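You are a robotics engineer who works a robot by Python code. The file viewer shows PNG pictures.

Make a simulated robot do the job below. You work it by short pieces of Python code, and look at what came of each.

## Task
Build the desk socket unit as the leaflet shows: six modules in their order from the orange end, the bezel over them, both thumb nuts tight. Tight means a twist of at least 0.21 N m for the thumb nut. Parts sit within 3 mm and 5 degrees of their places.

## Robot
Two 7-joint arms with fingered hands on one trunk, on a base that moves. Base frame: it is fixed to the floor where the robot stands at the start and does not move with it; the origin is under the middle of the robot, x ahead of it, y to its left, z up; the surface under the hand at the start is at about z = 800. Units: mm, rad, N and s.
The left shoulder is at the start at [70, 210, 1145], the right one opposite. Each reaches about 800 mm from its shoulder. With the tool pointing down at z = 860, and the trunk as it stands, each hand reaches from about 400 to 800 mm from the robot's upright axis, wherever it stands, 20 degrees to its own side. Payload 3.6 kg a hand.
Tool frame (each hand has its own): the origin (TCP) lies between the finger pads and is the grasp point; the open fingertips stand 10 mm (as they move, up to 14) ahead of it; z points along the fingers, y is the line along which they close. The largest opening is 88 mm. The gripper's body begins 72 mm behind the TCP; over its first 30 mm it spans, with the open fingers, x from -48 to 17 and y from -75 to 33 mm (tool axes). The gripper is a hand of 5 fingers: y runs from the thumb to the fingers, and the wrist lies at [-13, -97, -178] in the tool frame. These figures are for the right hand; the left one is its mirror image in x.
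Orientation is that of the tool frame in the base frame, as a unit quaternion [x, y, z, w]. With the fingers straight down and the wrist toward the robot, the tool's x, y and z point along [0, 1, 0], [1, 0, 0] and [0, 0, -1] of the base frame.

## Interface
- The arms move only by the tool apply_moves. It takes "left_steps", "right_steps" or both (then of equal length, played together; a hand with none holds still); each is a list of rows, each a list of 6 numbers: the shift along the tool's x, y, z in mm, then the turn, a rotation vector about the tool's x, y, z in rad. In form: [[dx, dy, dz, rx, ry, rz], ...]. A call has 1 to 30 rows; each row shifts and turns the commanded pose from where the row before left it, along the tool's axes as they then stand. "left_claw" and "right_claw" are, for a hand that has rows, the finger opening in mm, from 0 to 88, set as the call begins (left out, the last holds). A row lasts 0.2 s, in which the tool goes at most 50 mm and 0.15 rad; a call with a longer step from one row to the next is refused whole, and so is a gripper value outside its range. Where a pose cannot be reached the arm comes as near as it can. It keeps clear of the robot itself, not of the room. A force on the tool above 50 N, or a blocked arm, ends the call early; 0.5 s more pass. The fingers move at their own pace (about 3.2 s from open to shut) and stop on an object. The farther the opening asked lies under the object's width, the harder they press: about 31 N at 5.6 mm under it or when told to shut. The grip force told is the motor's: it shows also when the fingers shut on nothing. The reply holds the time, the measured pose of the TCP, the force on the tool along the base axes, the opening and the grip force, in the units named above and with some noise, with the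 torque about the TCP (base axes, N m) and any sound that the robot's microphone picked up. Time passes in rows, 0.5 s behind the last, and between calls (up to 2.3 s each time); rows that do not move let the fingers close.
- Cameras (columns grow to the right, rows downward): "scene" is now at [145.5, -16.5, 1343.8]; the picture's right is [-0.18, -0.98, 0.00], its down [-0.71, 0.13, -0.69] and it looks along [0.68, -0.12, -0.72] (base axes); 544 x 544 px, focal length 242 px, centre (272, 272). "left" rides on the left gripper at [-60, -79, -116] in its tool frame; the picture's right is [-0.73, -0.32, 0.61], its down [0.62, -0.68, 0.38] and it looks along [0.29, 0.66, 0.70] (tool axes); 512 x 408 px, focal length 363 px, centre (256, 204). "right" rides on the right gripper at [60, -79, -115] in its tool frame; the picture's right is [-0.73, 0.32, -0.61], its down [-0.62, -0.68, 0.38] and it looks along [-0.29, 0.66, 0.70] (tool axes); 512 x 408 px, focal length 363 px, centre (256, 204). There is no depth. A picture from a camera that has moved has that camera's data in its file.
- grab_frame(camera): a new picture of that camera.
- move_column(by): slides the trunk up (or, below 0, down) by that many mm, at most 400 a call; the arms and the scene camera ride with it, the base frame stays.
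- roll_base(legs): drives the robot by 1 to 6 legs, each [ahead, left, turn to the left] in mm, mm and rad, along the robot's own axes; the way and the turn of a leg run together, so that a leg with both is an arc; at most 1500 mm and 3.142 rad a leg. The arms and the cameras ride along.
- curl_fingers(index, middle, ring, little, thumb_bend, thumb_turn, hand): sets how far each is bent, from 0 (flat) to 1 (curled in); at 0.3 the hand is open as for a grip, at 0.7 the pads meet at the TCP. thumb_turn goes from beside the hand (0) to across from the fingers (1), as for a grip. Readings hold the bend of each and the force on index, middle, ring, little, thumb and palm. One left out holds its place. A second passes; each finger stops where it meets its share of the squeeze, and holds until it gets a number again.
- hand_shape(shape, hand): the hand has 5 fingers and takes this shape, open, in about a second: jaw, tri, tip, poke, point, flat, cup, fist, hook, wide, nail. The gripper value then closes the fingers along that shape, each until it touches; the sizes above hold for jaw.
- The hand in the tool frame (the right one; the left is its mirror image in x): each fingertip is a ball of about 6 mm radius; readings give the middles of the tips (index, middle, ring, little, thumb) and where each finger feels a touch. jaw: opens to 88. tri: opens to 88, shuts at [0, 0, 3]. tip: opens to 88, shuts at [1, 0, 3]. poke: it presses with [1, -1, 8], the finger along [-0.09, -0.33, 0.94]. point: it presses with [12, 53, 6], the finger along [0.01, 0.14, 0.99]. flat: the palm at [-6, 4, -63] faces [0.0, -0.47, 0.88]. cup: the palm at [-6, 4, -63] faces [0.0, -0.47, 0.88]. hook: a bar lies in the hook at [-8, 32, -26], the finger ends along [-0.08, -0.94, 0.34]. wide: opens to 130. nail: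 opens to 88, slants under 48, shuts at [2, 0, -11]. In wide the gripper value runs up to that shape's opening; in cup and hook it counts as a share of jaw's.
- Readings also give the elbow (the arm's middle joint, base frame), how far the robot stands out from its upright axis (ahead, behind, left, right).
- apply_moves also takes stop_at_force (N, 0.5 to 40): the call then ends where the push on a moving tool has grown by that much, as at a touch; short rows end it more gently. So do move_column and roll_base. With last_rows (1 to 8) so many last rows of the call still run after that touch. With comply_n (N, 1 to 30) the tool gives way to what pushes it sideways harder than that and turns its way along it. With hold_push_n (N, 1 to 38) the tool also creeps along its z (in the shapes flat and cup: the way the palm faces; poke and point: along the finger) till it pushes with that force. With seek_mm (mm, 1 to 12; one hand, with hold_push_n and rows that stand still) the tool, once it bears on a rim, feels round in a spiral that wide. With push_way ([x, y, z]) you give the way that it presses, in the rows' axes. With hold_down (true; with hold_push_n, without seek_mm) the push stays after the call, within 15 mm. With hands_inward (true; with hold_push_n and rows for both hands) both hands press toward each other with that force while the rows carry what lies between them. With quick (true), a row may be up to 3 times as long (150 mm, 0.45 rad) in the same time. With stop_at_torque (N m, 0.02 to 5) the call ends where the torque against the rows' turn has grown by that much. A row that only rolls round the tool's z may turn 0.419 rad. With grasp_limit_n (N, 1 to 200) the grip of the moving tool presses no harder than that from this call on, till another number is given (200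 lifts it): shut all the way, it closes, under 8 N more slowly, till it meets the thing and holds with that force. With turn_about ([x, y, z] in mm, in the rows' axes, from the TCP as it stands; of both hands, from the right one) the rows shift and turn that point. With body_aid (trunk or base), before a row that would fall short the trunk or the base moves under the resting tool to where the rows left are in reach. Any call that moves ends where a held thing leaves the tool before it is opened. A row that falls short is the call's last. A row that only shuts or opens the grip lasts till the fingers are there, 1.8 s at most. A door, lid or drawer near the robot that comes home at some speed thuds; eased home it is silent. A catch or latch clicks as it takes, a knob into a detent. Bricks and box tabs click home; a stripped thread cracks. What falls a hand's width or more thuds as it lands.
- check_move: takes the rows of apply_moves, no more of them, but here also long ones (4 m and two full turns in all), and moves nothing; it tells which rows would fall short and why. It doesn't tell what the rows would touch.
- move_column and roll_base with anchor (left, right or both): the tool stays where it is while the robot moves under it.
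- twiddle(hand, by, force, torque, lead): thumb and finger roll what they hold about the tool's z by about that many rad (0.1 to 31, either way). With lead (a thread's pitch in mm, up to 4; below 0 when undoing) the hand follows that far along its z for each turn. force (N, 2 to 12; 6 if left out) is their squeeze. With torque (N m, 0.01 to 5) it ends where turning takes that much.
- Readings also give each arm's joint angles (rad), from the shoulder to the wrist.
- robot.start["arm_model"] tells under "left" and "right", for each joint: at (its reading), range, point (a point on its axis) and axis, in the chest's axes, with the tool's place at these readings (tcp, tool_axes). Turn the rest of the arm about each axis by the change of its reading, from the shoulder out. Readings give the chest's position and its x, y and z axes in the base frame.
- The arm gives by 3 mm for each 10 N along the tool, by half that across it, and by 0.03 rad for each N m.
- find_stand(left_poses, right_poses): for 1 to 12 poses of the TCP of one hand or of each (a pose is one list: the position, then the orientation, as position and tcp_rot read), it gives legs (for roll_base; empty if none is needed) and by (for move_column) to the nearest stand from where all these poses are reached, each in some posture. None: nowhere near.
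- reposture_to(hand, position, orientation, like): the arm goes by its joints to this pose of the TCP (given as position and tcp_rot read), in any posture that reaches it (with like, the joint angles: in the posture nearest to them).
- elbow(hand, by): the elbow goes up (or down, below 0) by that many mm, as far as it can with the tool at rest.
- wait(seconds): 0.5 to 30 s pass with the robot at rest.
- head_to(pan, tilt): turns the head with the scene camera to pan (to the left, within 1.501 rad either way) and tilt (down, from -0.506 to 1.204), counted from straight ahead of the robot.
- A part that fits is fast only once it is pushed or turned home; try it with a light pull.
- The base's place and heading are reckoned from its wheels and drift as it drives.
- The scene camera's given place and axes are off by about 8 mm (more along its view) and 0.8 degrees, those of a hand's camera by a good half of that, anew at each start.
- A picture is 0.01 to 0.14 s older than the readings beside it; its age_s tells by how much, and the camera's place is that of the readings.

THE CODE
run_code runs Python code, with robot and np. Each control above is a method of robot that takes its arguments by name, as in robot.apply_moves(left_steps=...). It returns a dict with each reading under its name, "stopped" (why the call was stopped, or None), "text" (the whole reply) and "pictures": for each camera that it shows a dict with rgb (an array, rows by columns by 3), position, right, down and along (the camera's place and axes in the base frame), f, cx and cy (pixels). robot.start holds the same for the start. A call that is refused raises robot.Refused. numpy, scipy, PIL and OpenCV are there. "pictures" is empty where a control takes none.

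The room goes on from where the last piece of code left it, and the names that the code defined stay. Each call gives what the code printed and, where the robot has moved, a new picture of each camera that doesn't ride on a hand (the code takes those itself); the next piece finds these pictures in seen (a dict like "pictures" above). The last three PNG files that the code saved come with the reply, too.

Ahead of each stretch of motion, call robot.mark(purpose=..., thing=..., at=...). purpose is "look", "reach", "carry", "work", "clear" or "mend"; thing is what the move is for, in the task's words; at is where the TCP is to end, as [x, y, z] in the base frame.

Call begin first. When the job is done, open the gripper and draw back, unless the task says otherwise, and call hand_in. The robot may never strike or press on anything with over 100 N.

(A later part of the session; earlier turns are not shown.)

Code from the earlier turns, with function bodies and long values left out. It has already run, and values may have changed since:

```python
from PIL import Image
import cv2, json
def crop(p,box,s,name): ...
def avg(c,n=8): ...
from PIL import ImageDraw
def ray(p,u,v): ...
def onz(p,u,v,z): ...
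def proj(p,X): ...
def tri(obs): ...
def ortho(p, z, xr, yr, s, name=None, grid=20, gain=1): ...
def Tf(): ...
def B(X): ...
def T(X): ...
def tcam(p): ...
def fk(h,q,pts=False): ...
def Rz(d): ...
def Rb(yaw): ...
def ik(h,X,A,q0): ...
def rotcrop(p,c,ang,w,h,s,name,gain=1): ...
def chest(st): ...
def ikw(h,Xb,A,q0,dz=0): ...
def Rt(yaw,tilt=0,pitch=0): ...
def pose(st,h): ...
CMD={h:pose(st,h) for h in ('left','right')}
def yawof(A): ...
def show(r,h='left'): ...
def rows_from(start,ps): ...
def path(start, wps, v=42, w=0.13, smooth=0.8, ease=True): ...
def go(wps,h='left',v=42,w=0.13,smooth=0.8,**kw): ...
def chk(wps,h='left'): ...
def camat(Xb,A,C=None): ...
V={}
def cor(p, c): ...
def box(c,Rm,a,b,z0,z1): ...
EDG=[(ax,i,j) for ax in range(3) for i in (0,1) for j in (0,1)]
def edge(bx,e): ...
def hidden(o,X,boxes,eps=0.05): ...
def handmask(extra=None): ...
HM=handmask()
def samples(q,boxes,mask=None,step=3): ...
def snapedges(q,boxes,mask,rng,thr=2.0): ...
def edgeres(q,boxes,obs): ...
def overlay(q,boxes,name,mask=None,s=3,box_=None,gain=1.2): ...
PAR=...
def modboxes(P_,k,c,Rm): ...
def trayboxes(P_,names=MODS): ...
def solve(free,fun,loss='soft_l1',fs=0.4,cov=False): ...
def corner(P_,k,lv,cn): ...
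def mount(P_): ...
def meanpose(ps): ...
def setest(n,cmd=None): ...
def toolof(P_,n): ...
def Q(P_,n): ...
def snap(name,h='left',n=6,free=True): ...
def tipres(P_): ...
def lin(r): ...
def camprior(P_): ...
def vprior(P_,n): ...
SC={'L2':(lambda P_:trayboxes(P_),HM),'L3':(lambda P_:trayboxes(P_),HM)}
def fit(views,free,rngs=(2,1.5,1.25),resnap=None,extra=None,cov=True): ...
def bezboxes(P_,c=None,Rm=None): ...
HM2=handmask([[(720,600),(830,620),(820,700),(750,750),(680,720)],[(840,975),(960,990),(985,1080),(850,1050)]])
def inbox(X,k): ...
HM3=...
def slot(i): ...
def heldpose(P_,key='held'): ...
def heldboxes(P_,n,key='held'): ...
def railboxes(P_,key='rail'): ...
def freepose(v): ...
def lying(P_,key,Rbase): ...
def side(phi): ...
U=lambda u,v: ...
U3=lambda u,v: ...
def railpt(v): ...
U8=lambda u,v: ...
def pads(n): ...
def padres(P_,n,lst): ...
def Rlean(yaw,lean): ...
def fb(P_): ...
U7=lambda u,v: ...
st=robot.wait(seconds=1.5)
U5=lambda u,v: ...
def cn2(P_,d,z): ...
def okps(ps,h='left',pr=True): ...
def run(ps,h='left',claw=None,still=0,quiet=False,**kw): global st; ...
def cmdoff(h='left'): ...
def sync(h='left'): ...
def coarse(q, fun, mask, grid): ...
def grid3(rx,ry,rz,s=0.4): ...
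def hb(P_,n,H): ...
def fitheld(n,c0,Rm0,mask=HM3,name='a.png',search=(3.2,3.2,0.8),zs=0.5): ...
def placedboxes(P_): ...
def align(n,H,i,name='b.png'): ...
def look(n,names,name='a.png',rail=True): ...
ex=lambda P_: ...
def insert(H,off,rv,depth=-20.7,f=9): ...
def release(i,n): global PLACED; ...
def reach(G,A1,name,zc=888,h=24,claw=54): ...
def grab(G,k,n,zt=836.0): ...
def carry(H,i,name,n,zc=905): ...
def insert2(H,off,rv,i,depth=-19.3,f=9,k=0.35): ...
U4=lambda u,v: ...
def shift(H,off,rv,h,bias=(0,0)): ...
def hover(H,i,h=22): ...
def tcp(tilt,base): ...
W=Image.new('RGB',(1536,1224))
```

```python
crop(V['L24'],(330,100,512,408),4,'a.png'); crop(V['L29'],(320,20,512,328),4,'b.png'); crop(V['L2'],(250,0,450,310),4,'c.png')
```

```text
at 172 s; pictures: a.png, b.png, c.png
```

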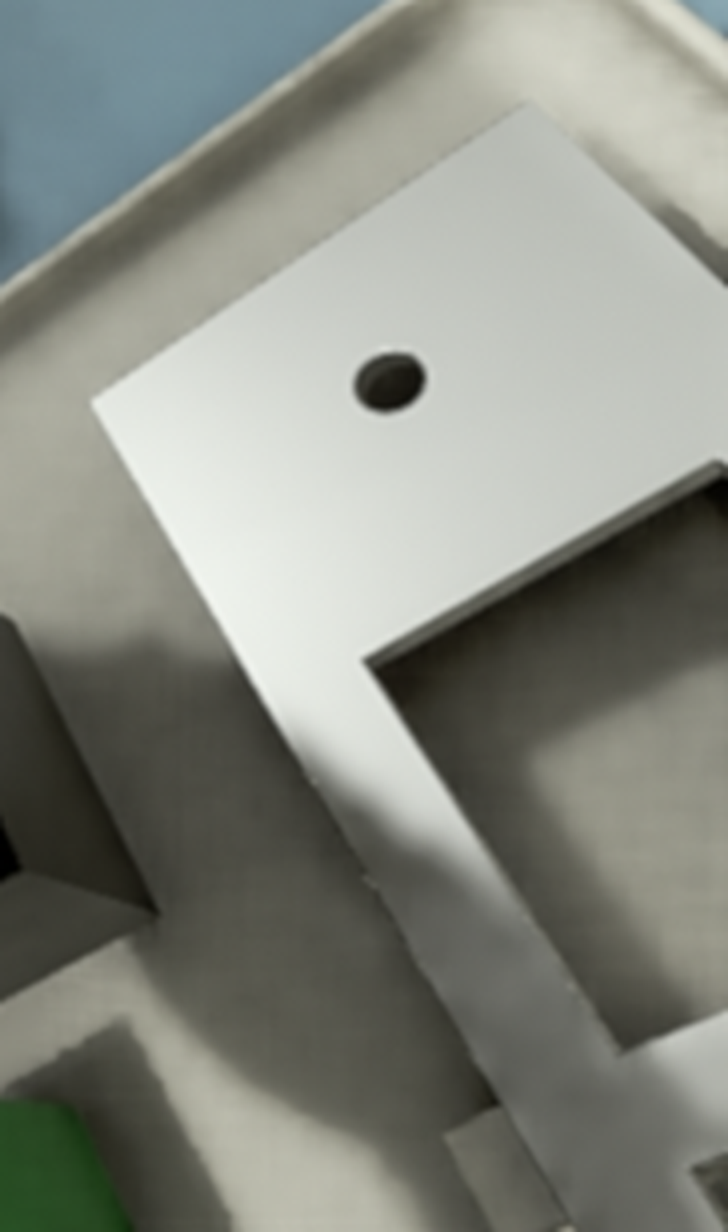

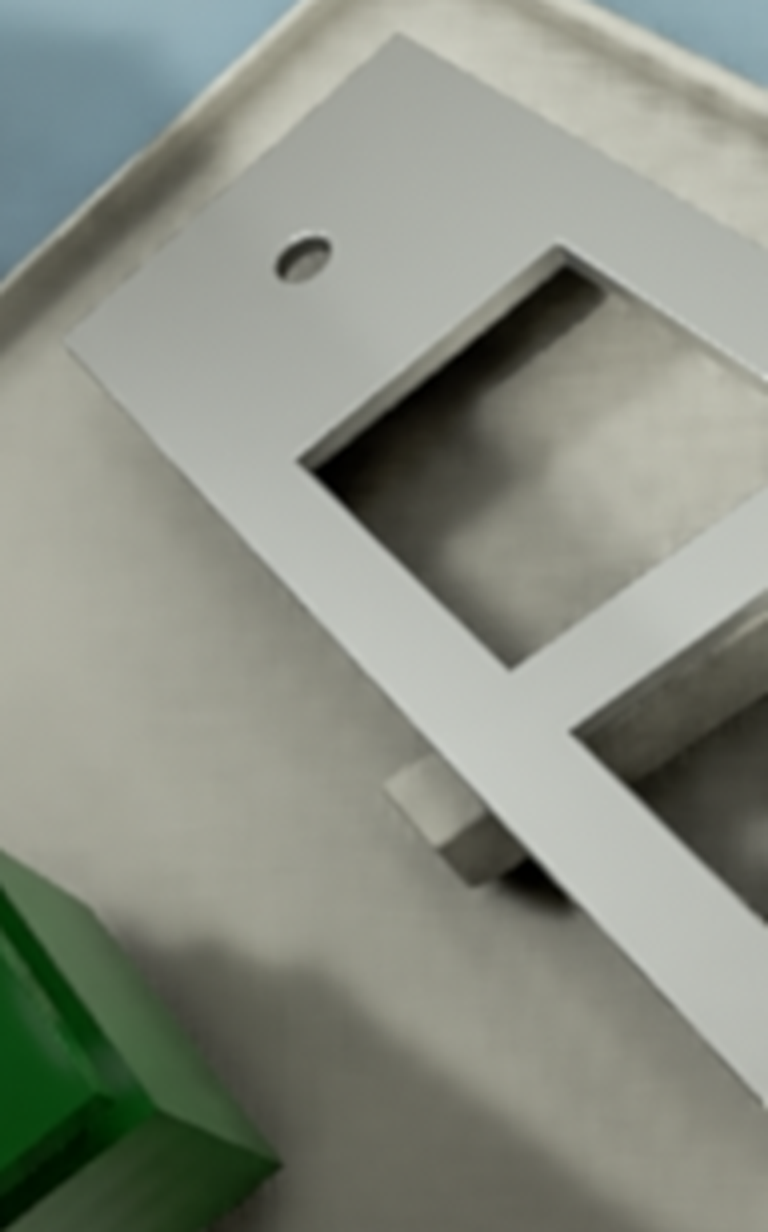

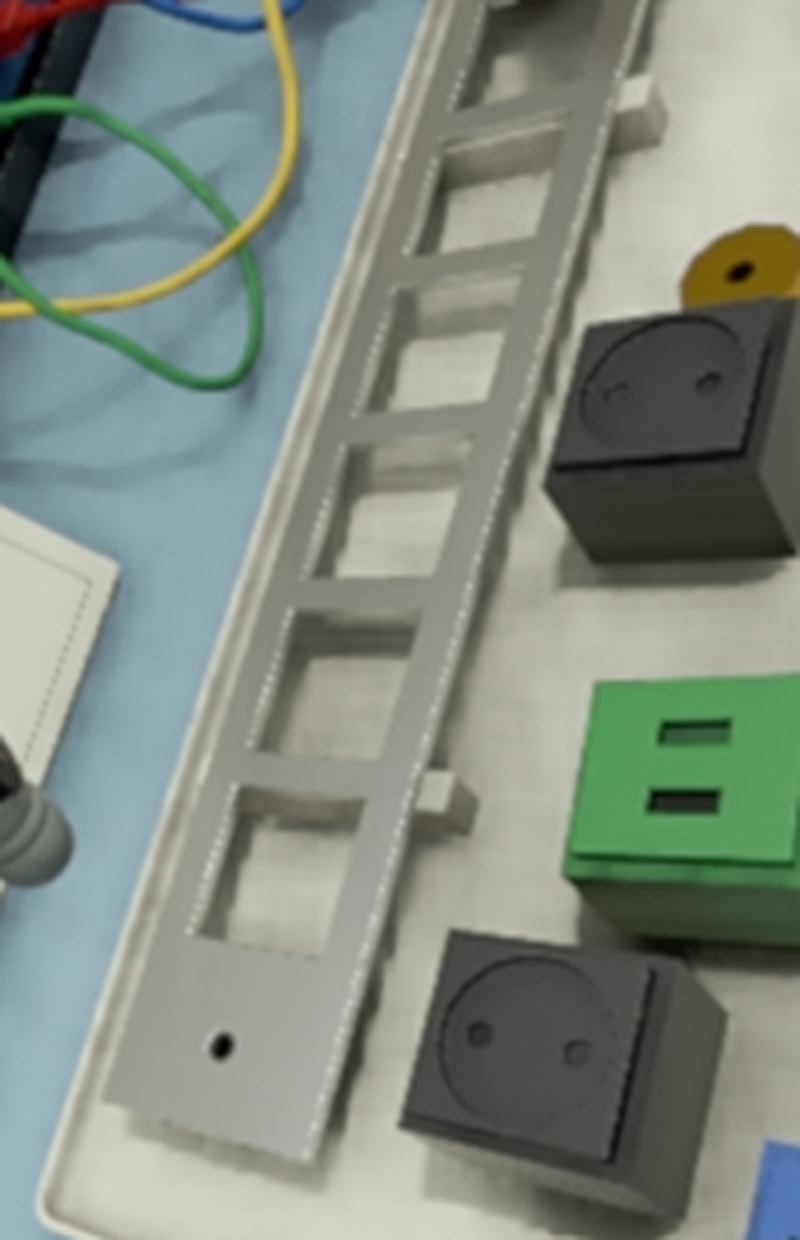

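```python
def uv24(x,y): return (Q(PAR,'L24'),330+x/4,100+y/4)
def uv29(x,y): return (Q(PAR,'L29'),320+x/4,20+y/4)
def uv2(x,y): return (Q(PAR,'L2'),250+x/4,0+y/4)
for nm,o in dict(cN=[uv24(90,402),uv29(66,343),uv2(314,1160)],cF=[uv24(527,99),uv29(397,33),uv2(104,1098)],hole=[uv24(390,381),uv29(303,259),uv2(222,1046)],w0=[uv24(362,660),uv29(296,460),uv2(326,959)],w1=[uv24(718,459),uv29(558,242),uv2(186,934)],w2=[uv24(621,1055),uv29(512,671),uv2(368,795)]).items():
    print(nm,tri(o))
crop(V['L39'],(180,30,360,260),5,'a.png'); crop(V['L3'],(200,110,320,400),4,'b.png')
W=Image.new('RGB',(1536,816))
for i,n in enumerate(['L25','L30','L52','L5','L35','L40']):
    im=Image.fromarray(V[n]['rgb'].astype(np.uint8)); ImageDraw.Draw(im).text((5,5),n,fill=(255,0,0)); W.paste(im,((i%3)*512,(i//3)*408))
W.save('c.png')
```

```text
cN (array([655.45, 203.34, 823.05]), [array([0.15, 1.58]), array([-0.46,  0.77]), array([-1.33,  0.42])])
cF (array([712.75, 202.69, 824.62]), [array([-0.49,  0.95]), array([0.15, 0.25]), array([-0.55,  0.09])])
hole (array([684.36, 183.66, 824.27]), [array([-0.39,  0.2 ]), array([ 0.31, -0.13]), array([-0.05,  0.03])])
w0 (array([665.73, 159.3 , 823.43]), [array([-0.45,  0.66]), array([-0.05,  1.15]), array([-0.92,  0.25])])
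w1 (array([702.67, 158.95, 824.74]), [array([-0.1 , -0.83]), array([ 0.37, -0.69]), array([ 0.58, -0.15])])
w2 (array([665.83, 119.31, 824.41]), [array([-0.4 ,  0.46]), array([0.23, 0.19]), array([-0.24,  0.15])])
at 172 s; pictures: a.png, b.png, c.png
```

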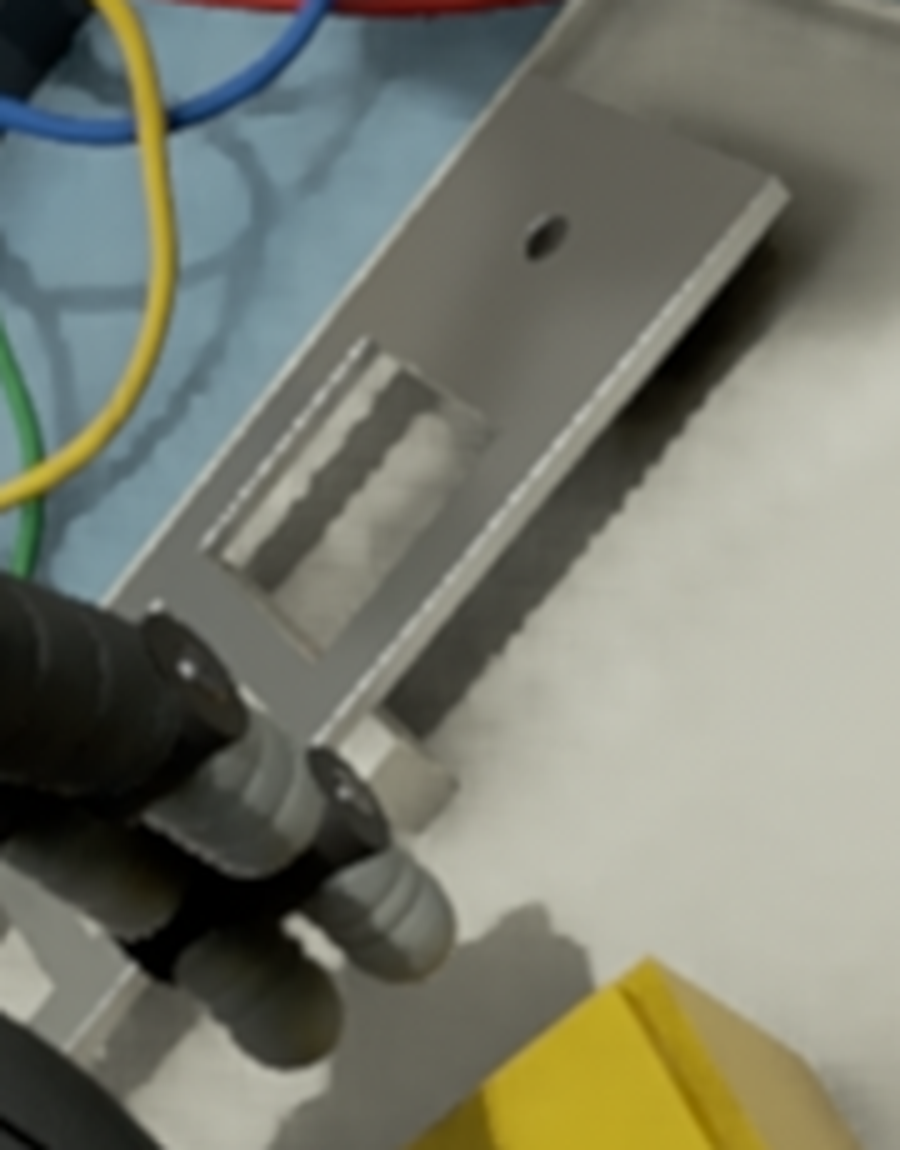

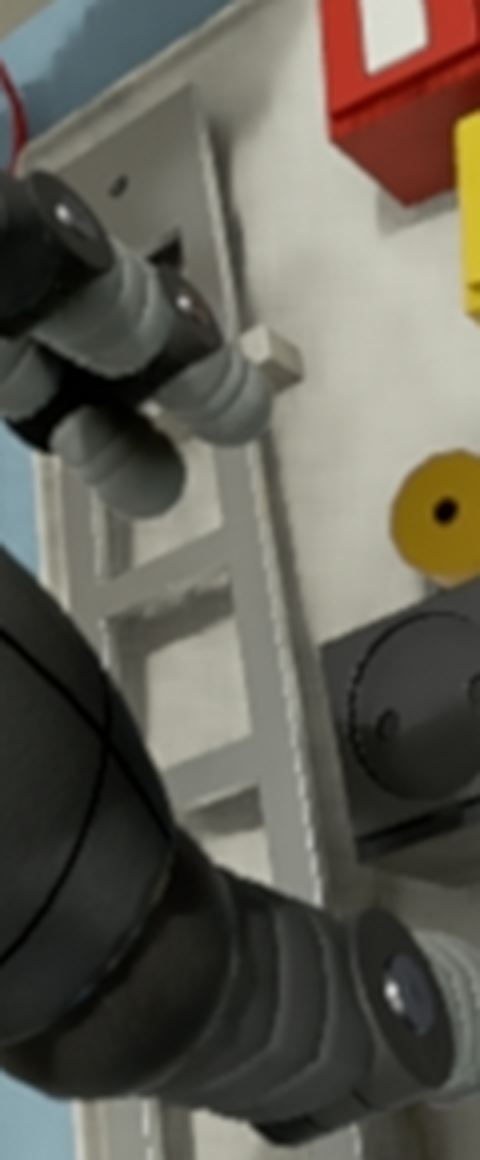

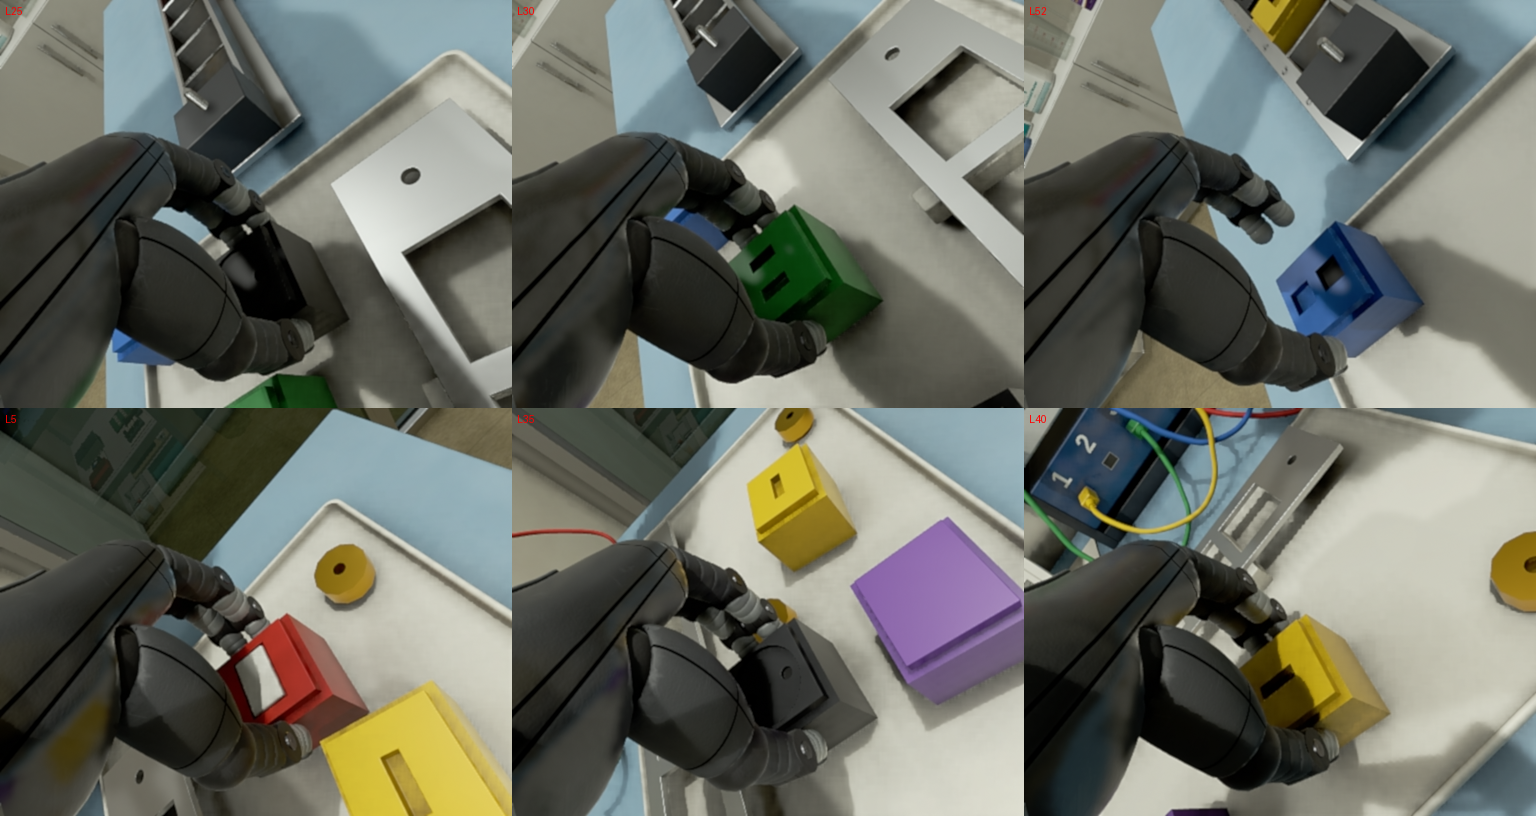

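```python
PAR['bez']=np.array([683.5,16,824.,-0.3]); PAR['bdim']=np.array([57.3,374,4,37,40,49.26,167.7])
print(onz(Q(PAR,'L39'),180+545/5,30+237/5,824),tri([(Q(PAR,'L39'),180+545/5,30+237/5),(Q(PAR,'L3'),200+118/4,110+185/4),(Q(PAR,'L5'),140,368)]))
def bezsc(P_):
    o=bezboxes(P_)
    return o
BV=['L2','L24','L25','L29','L30','L39','L40','L3']
for n in BV: print(n,PAR['d'+n])
overlay(Q(PAR,'L2'),bezsc(PAR),'a.png',HM2,4,(250,0,450,310))
overlay(Q(PAR,'L39'),bezsc(PAR),'b.png',HM2,5,(180,30,360,260))
overlay(Q(PAR,'L30'),bezsc(PAR),'c.png',HM2,4,(300,0,512,300))
```

```text
[ 681.46 -149.51  824.  ] (array([ 681.58, -149.78,  823.41]), [array([0.62, 0.16]), array([1.11, 0.28]), array([-3.15,  0.83])])
L2 [ 0.13  0.29 -0.1  -0.24 -0.06 -1.05]
L24 [-0.06 -0.29 -0.48 -0.76  3.28  0.31]
L25 [0. 0. 0. 0. 0. 0.]
L29 [-0.18  0.17 -0.56 -0.73  1.43  0.47]
L30 [0. 0. 0. 0. 0. 0.]
L39 [ 1.15  0.59 -1.49  2.82  2.79 -1.62]
L40 [0. 0. 0. 0. 0. 0.]
L3 [-0.14 -0.11  0.06 -0.28  0.3  -0.66]
at 172 s; pictures: a.png, b.png, c.png
```

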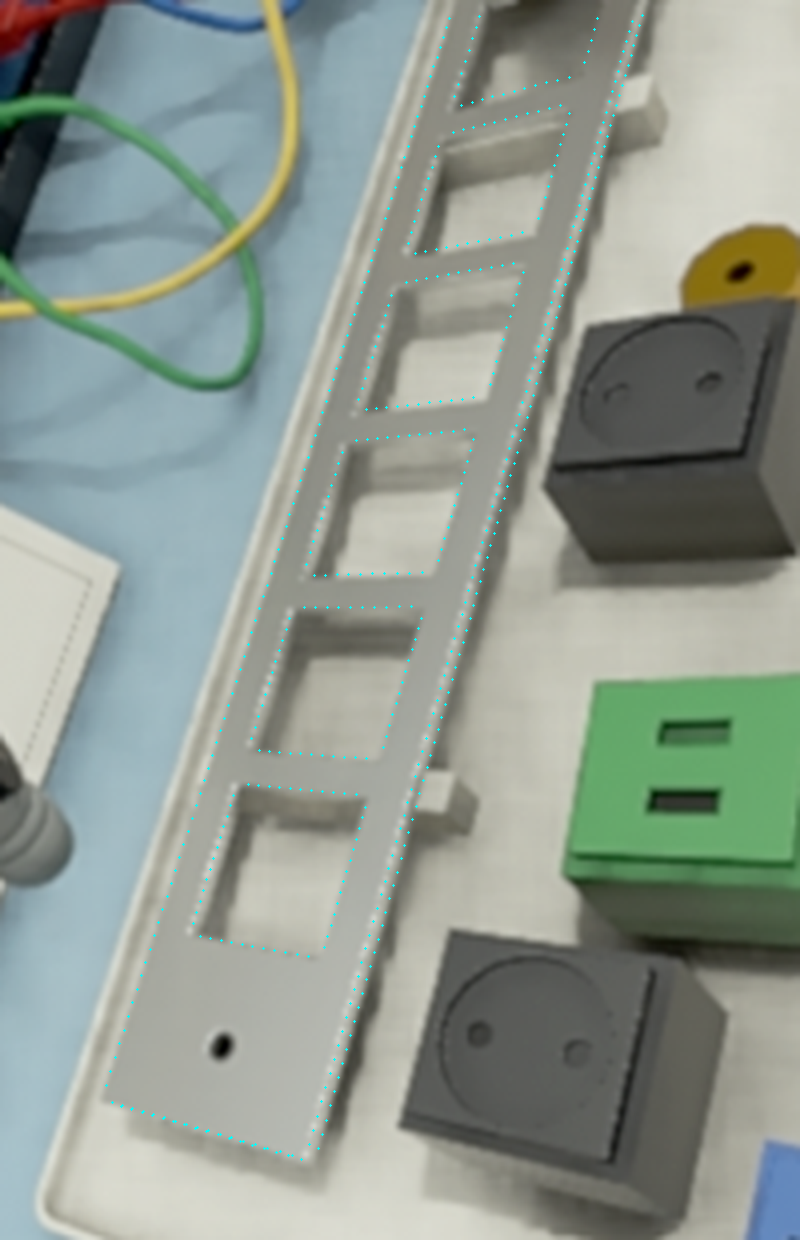

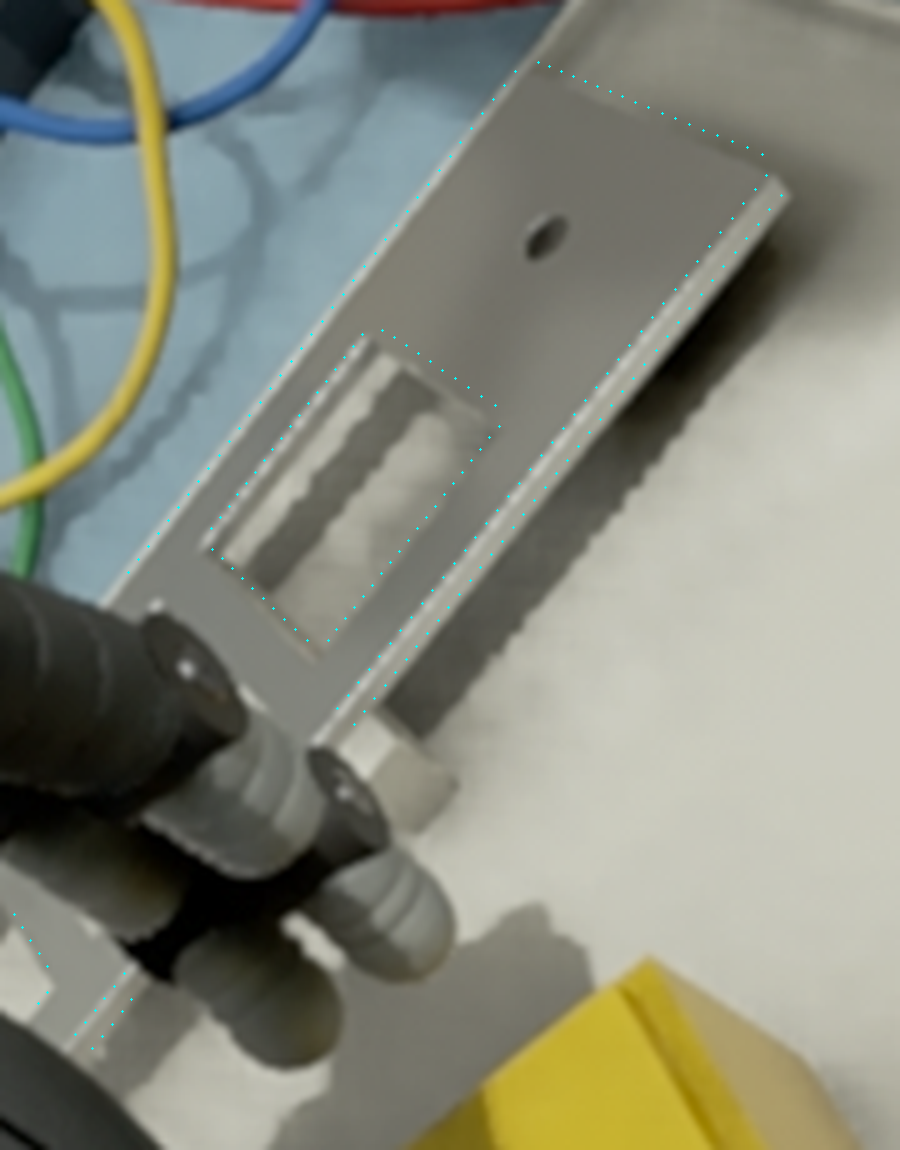

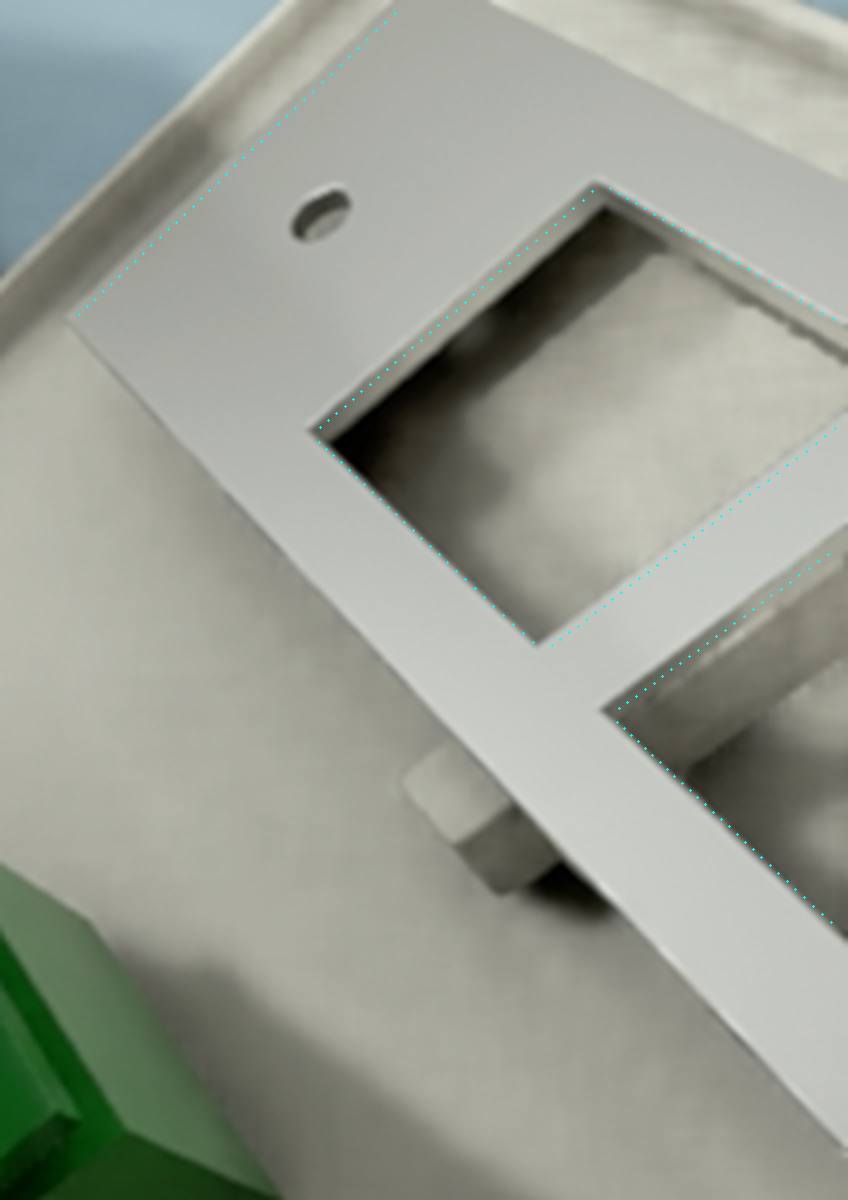

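```python
print(EDG)
def bezboxes(P_,c=None,Rm=None):
    w,l,t,ww,wl,pit,hh=P_['bdim']
    if c is None: c=P_['bez'][:3]; Rm=Rz(P_['bez'][3])
    o={}
    for j in range(8):
        ed=[4,5,6,7]+([2,3] if j==7 else [])+([0,1] if j==0 else [])
        o['bez%d'%j]=dict(box(c+Rm@[0,(j-3.5)*l/8,0],Rm,w,l/8,-t,0),edges=ed)
    for i in range(6):
        o['win%d'%i]=dict(box(c+Rm@[0,(2.5-i)*pit,0],Rm,ww,wl,-t,0),thin=True,edges=[1,3,5,7])
    return o
PAR['bez']=np.array([683.0,17,824.,-0.45]); PAR['bdim']=np.array([57.3,372.3,4.3,37,40,48.9,166.7])
def holepos(P_,s,c=None,Rm=None):
    if c is None: c=P_['bez'][:3]; Rm=Rz(P_['bez'][3])
    return c+Rm@[0,s*P_['bdim'][6],0]
HOB=[('L24',1,330+390/4,100+381/4),('L29',1,320+303/4,20+259/4),('L2',1,250+222/4,1046/4),('L30',1,300+321/4,214/4),('L39',-1,180+545/5,30+237/5),('L3',-1,200+118/4,110+185/4)]
for n in BV: SC[n]=(lambda P_:bezboxes(P_),HM2|HM3|HM)
PD0={n:PAR['d'+n].copy() for n in BV}
ex=lambda P_:np.concatenate([(proj(Q(P_,n),holepos(P_,s))-[u,v])*4 for n,s,u,v in HOB])
fit(BV,['bez','bdim']+['d'+n for n in BV],rngs=(2.5,1.5,1.25,1),extra=ex)
overlay(Q(PAR,'L2'),bezsc(PAR),'a.png',HM2,4,(250,0,450,310))
overlay(Q(PAR,'L39'),bezsc(PAR),'b.png',HM2,5,(180,30,360,260))
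overlay(Q(PAR,'L30'),bezsc(PAR),'c.png',HM2,4,(300,0,512,300))
```

```text
[(0, 0, 0), (0, 0, 1), (0, 1, 0), (0, 1, 1), (1, 0, 0), (1, 0, 1), (1, 1, 0), (1, 1, 1), (2, 0, 0), (2, 0, 1), (2, 1, 0), (2, 1, 1)]
bez [683.63  17.08 824.4   -0.4 ] +- [0.23 0.2  0.29 0.04]
bdim [ 57.63 372.48   4.66  36.65  39.97  48.83 166.67] +- [0.09 0.53 0.07 0.07 0.06 0.07 0.25]
dL2 [ 0.18  0.07  0.21  0.89 -1.43 -0.13] +- [0.32 0.32 0.35 0.91 1.31 0.88]
dL24 [-0.   -0.39 -0.14  0.37 -1.19 -0.77] +- [0.23 0.2  0.23 1.39 1.49 0.92]
dL25 [ 0.12 -0.2   0.21  1.17 -0.12  1.53] +- [0.22 0.2  0.22 1.38 1.36 0.89]
dL29 [ 0.18 -0.05 -0.16 -1.19  1.62  0.44] +- [0.21 0.21 0.27 1.29 1.48 0.89]
dL30 [ 0.64 -0.32 -0.42 -2.88  1.02  1.68] +- [0.2  0.22 0.27 1.28 1.33 0.89]
dL39 [-0.95  1.26  0.23  0.73 -3.23  0.46] +- [0.37 0.36 0.35 1.19 1.48 1.26]
dL40 [-0.44  0.35 -0.15 -1.02 -4.27  1.16] +- [0.34 0.32 0.31 1.12 1.44 1.32]
dL3 [ 0.1  -0.3   0.21  0.78 -0.7  -1.18] +- [0.31 0.28 0.35 1.06 1.34 1.15]
n 3270 median 0.19391952504185617 rms 0.46872797138511385
at 172 s; pictures: a.png, b.png, c.png
```

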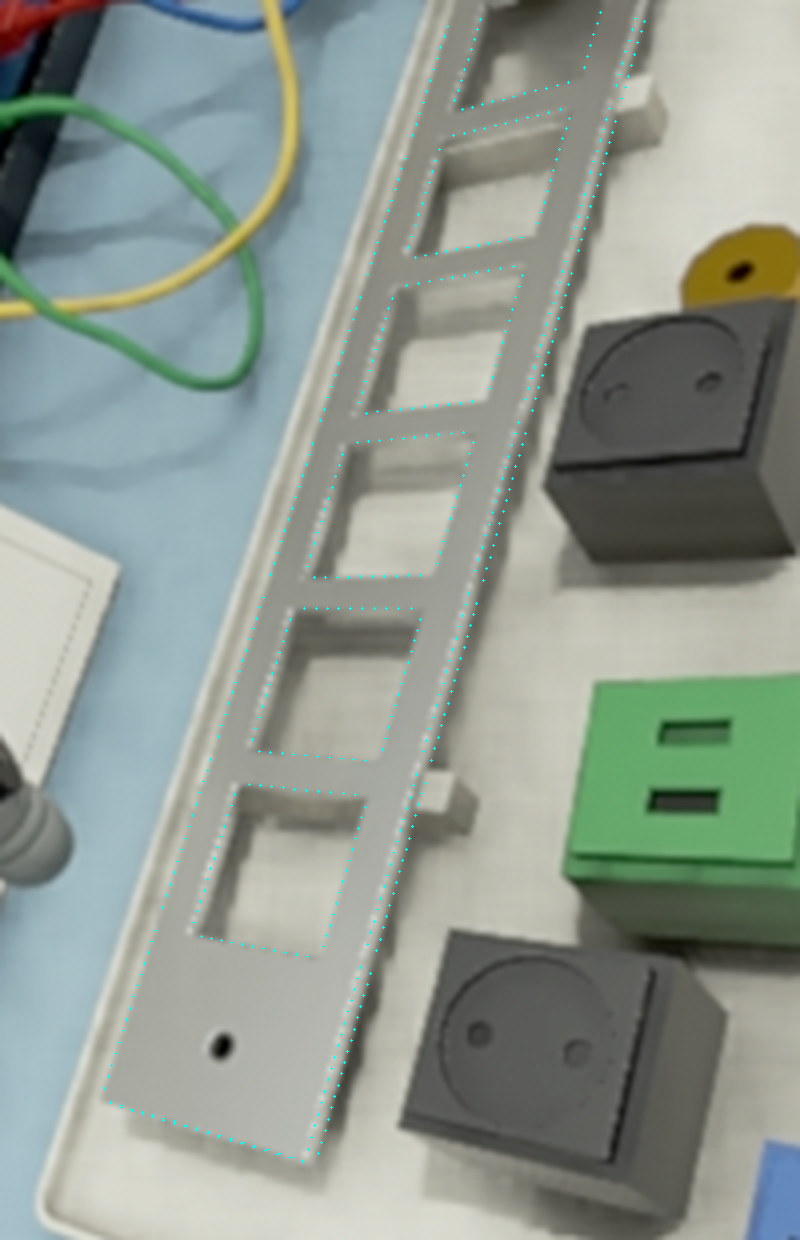

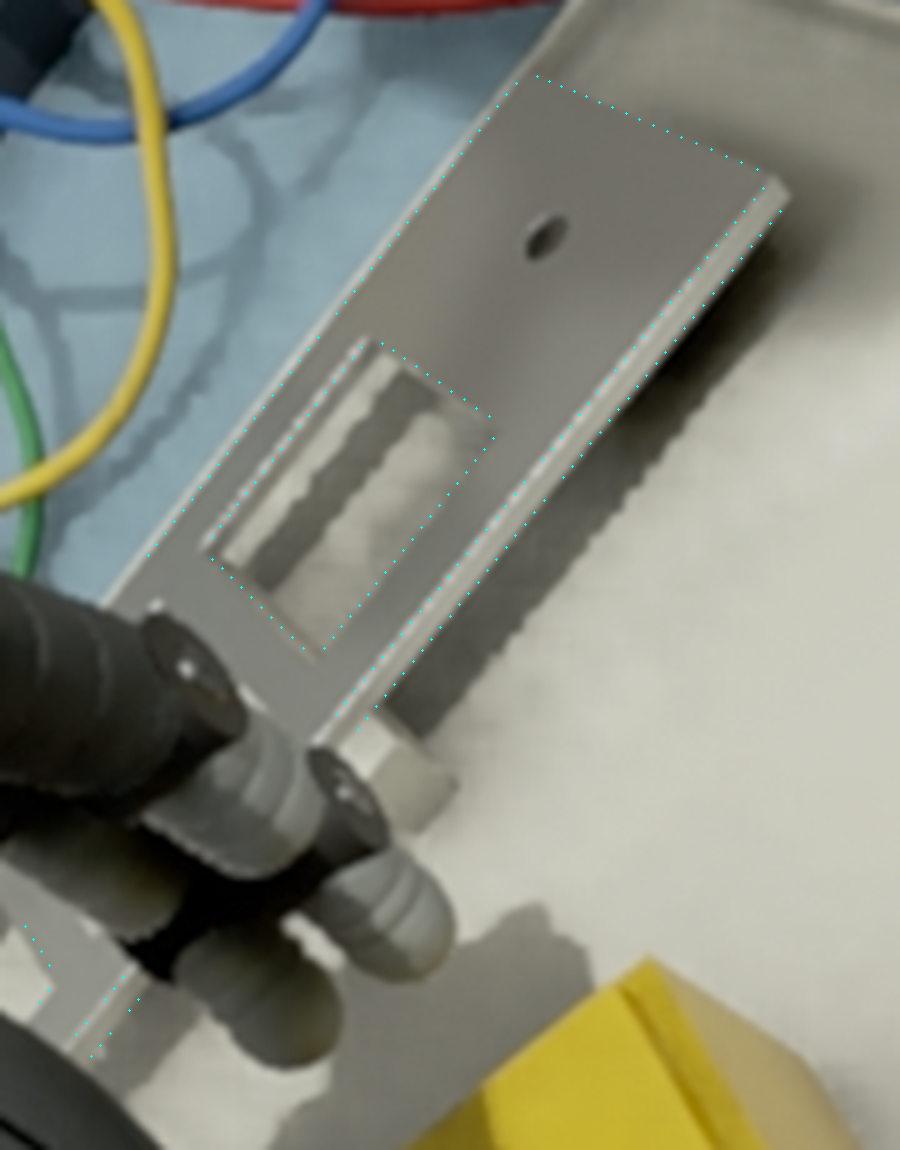

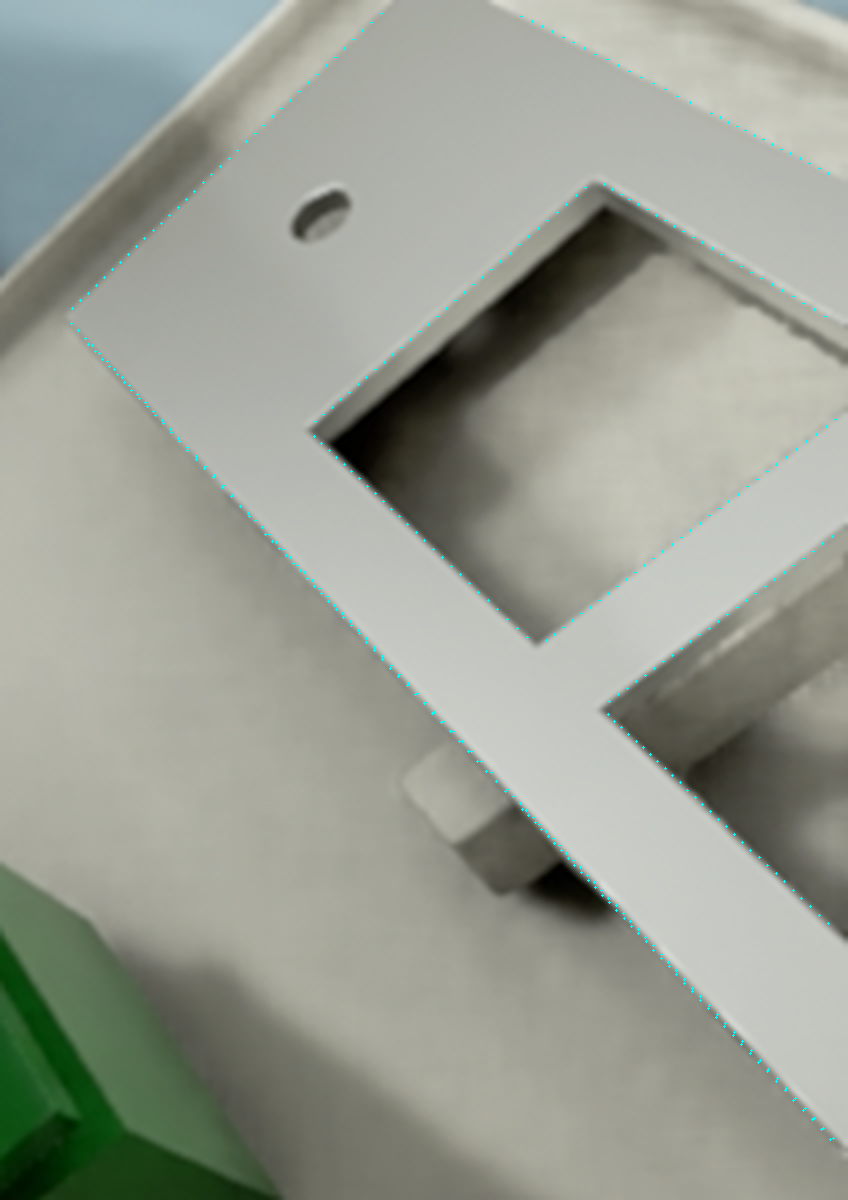

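```python
def drawpts(q,pts,box_,s,name,gain=1.1):
    im=Image.fromarray((255*(q['rgb']/255.)**(1/gain)).astype(np.uint8)).crop(box_); im=im.resize((int(im.width*s),int(im.height*s)),Image.LANCZOS); d=ImageDraw.Draw(im)
    for P_,col in pts:
        P_=np.atleast_2d(P_); P_=P_[(P_-q['position'])@q['along']>10]
        for x,y in (proj(q,P_)-box_[:2])*s: d.ellipse([x-1,y-1,x+1,y+1],fill=col)
    if name: im.save(name)
    return im
# rim line candidates
for n in ['L2','L24','L29','L39','L1']: print(n,Q(PAR,n)['position'])
W=Image.new('RGB',(1600,1200))
for j,z in enumerate([808,812,816]):
    for i,n in enumerate(['L1','L2','L25','L29']):
        W.paste(ortho(Q(PAR,n),z,(690,740),(195,245),8,None,grid=10),(i*400,j*400))
W.save('a.png')
```

```text
L2 [ 493.41  222.66 1105.84]
L24 [683.08 102.   977.27]
L29 [650.14  40.78 977.62]
L39 [ 473.34 -103.22  983.17]
L1 [ 583.62  215.94 1159.88]
at 172 s; pictures: a.png
```

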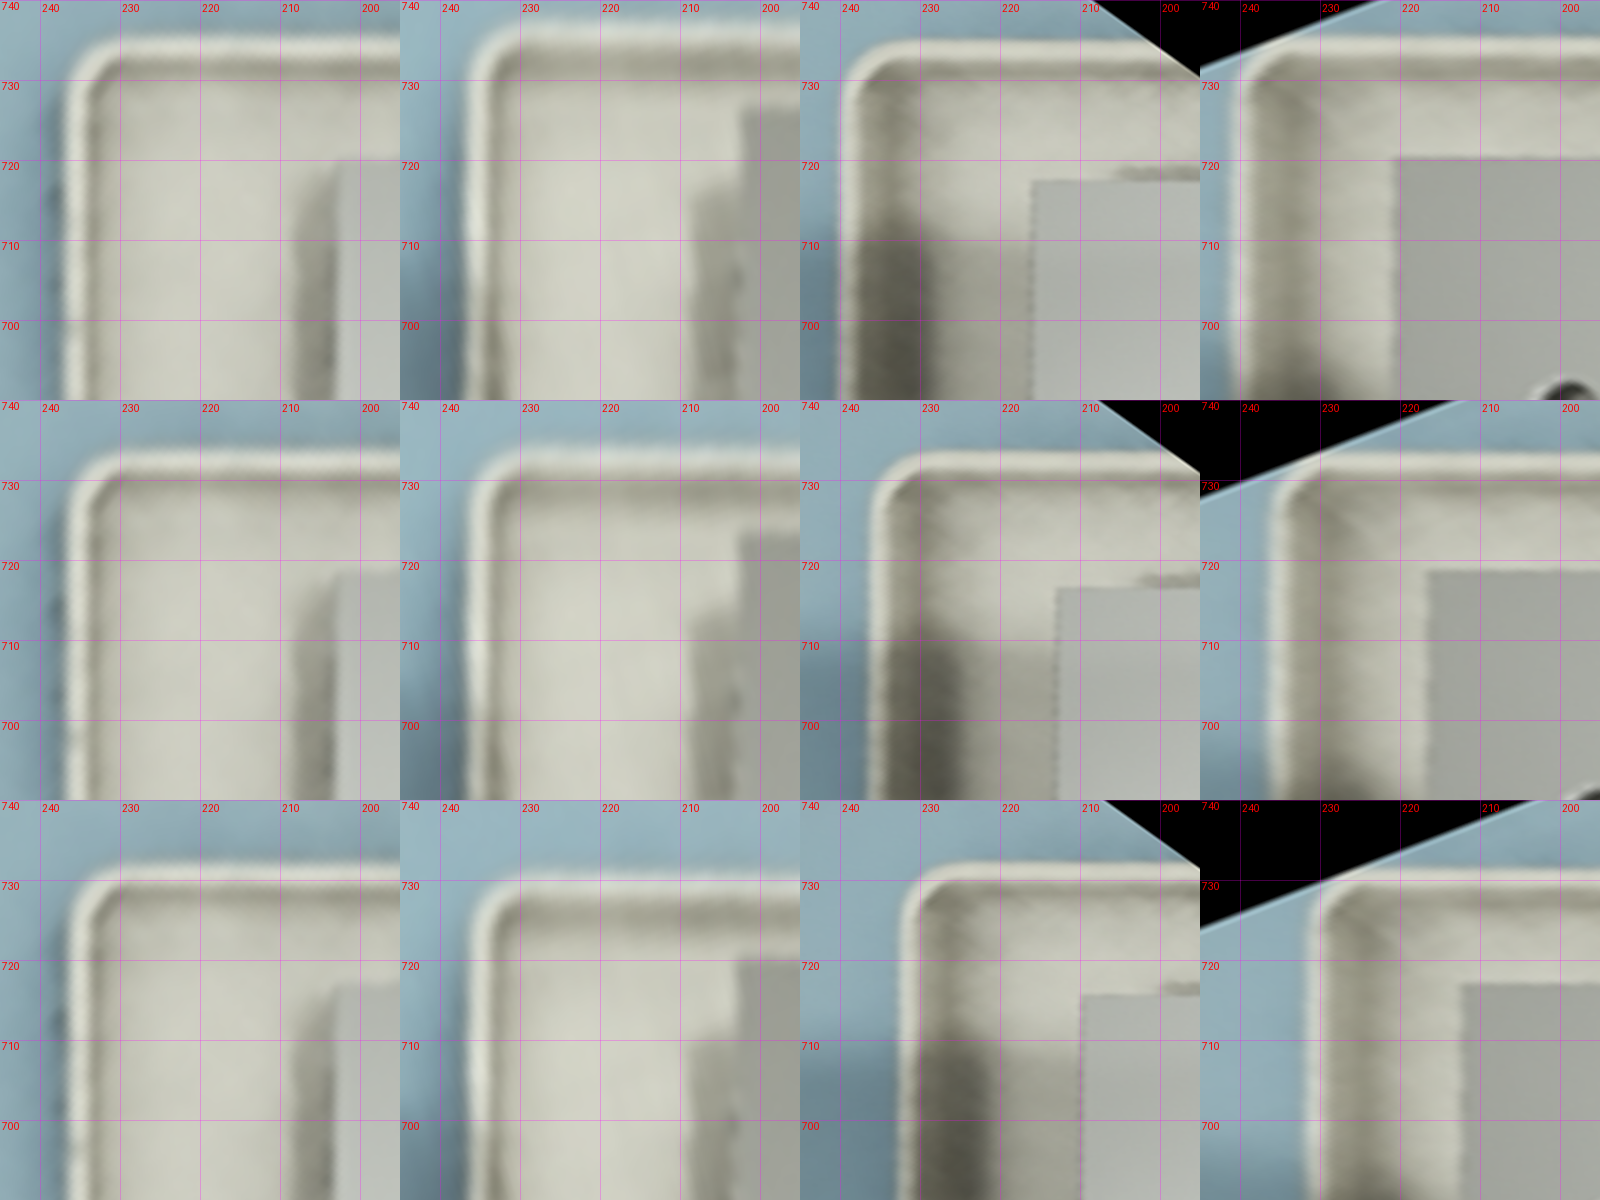

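```python
def cmask(rgb,c):
    h=cv2.cvtColor(rgb.astype(np.uint8),cv2.COLOR_RGB2HSV).astype(int); H_,S_,V_=h[...,0],h[...,1],h[...,2]
    m={'y':(H_>18)&(H_<32)&(S_>120),'g':(H_>50)&(H_<80)&(S_>90),'r':((H_<8)|(H_>172))&(S_>140),'b':(H_>100)&(H_<120)&(S_>140)}[c]&(V_>40)
    return cv2.dilate(m.astype(np.uint8),np.ones((2,2),np.uint8))>0
sq=cor(avg('scene',4),PAR['scam'])
G3=np.stack(np.meshgrid(np.arange(715,860,2.5),np.arange(-250,160,2.5),np.arange(802,930,2.5),indexing='ij'),-1).reshape(-1,3)
for c in 'ygbr':
    cnt=np.zeros(len(G3)); bad=np.zeros(len(G3),bool)
    for q,m_ in [(Q(PAR,n),HM2|HM|HM3) for n in ['L2','L7','L39','L40','L3']]+[(sq,None)]:
        M=cmask(q['rgb'],c); uv=proj(q,G3); Hh,Ww=M.shape
        ins=(uv[:,0]>0)&(uv[:,0]<Ww)&(uv[:,1]>0)&(uv[:,1]<Hh)&((G3-q['position'])@q['along']>20)
        iu=np.clip(uv.astype(int),0,[Ww-1,Hh-1])
        if m_ is not None: ins&=~m_[iu[:,1],iu[:,0]]
        v=M[iu[:,1],iu[:,0]]; cnt+=ins&v; bad|=ins&~v
    P_=G3[(cnt>=3)&~bad]
    print(c,len(P_), P_[np.argsort(P_[:,0])[:4]].tolist())
print(st['left_fingertips'],st['left_joint angles'])
```

```text
y 85 [[810.0, 65.0, 862.0], [810.0, 65.0, 864.5], [812.5, 65.0, 859.5], [812.5, 65.0, 862.0]]
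g 116 [[782.5, -5.0, 884.5], [785.0, -5.0, 882.0], [785.0, -5.0, 884.5], [787.5, -5.0, 882.0]]
b 692 [[780.0, 12.5, 929.5], [782.5, 12.5, 929.5], [782.5, 15.0, 929.5], [785.0, 15.0, 927.0]]
r 136 [[780.0, -247.5, 884.5], [782.5, -250.0, 882.0], [782.5, -250.0, 884.5], [785.0, -250.0, 882.0]]
[[-8.5, 32.0, 4.0], [6.7, 31.0, 3.6], [21.0, -4.3, -47.9], [30.9, -6.5, -55.2], [-0.9, -33.7, 2.9]] [1.67, 1.052, -2.155, 2.14, 0.546, -1.168, 1.337]
at 172 s; pictures: none, as the robot has not moved
```

```python
Gb=np.array([685.0,17.4,823.8]); Ab=Rb(-0.4)
cur=T(CMD['left'][0]); A0=CMD['left'][1]
chk([(cur+[0,0,34],A0),(Gb+[0,0,60],Ab),(Gb,Ab),(Gb+[0,0,70],Ab),(np.array([619.5,458.5,894]),Rb(0)),(np.array([619.5,458.5,848]),Rb(0))])
q=np.array(st['left_joint angles'])
for X,A in [(Gb,Ab),(np.array([619.5,458.5,860]),Rb(0))]:
    print(ikw('left',B(X),A,q))
print([j['range'] for j in robot.start['arm_model']['left']['joints']] if 'joints' in robot.start['arm_model']['left'] else robot.start['arm_model']['left'])
```

```text
every row is in reach
left fingertips at the last pose, as now bent (base frame): [[766.0, 200.0, 844.0], [771.0, 215.0, 845.0], [742.0, 240.0, 898.0], [743.0, 250.0, 904.0], [708.0, 231.0, 845.0]]
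(array([ 1.77, -0.02, -2.34,  1.52,  1.03, -0.87,  1.92]), np.float64(0.003014484081761557))
(array([ 1.78,  1.46, -2.16,  1.92,  0.99, -0.68,  0.77]), np.float64(0.0026144118251987523))
{'at': [1.61705, 1.0369, -1.38213, 2.04116, 1.15017, -1.41232, 1.00915], 'range': [[-1.15192, 2.96706], [-0.40143, 2.56563], [-2.56563, 2.56563], [0.03491, 2.51327], [-2.86234, 2.86234], [-1.41372, 1.41372], [-3.00197, 3.00197]], 'point': [[67.0, 142.5, 0.3], [67.0, 210.4, 0.3], [113.8, 289.6, 2.6], [247.2, 460.0, 14.6], [319.4, 397.8, 36.2], [421.2, 232.3, 74.3], [454.5, 232.3, 30.5]], 'axis': [[0.0, -1.0, 0.0001], [-0.0488, 0.0001, 0.9988], [-0.5083, -0.8609, -0.0248], [0.2093, -0.0956, -0.9732], [-0.5143, 0.8357, -0.1926], [-0.6738, -0.5327, -0.5121], [-0.6051, 0.0001, 0.7961]], 'slides': [False, False, False, False, False, False, False], 'tcp': [518.8, 219.7, -103.1], 'tool_axes': [[0.0, 1.0, -0.0001], [1.0, 0.0, 0.0041], [0.0041, -0.0001, -1.0]]}
at 172 s; pictures: scene
```

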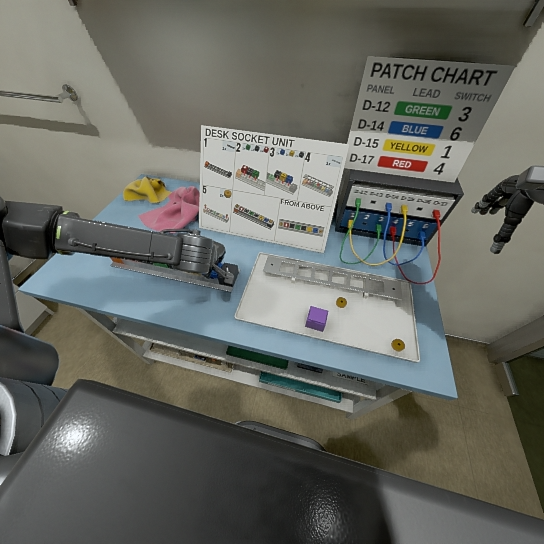

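```python
r=reach(Gb,Ab,'bezel',zc=888,h=22,claw=72)
p=snap('L60'); print(st['left_fingertips'])
overlay(Q(PAR,'L60'),bezboxes(PAR),'a.png',None,3)
```

```text
14 every row is in reach
t 175.4 stop None | pos [683.06  14.71 846.6 ] ypr [-0.94 -0.16  0.03] cmd [685.   17.4 845.8] | F [ 0.05 -0.73 -0.3 ] M [-0.02  0.02  0.02] gap 73.7 grip 0.1 [0.0, 0.1, 0.1, 0.0, 0.1, 0.0]
   > left joints allow a turn about the tool's z of: [0.873, -1.222]
[1.58, 0.168, -1.965, 1.58, 0.869, -1.161, 1.688]
[[-8.6, 41.5, 4.1], [6.4, 40.9, 4.1], [21.3, -5.3, -46.6], [30.5, -7.0, -51.8], [-0.5, -42.6, 3.0]]
at 175 s; pictures: scene, a.png
```

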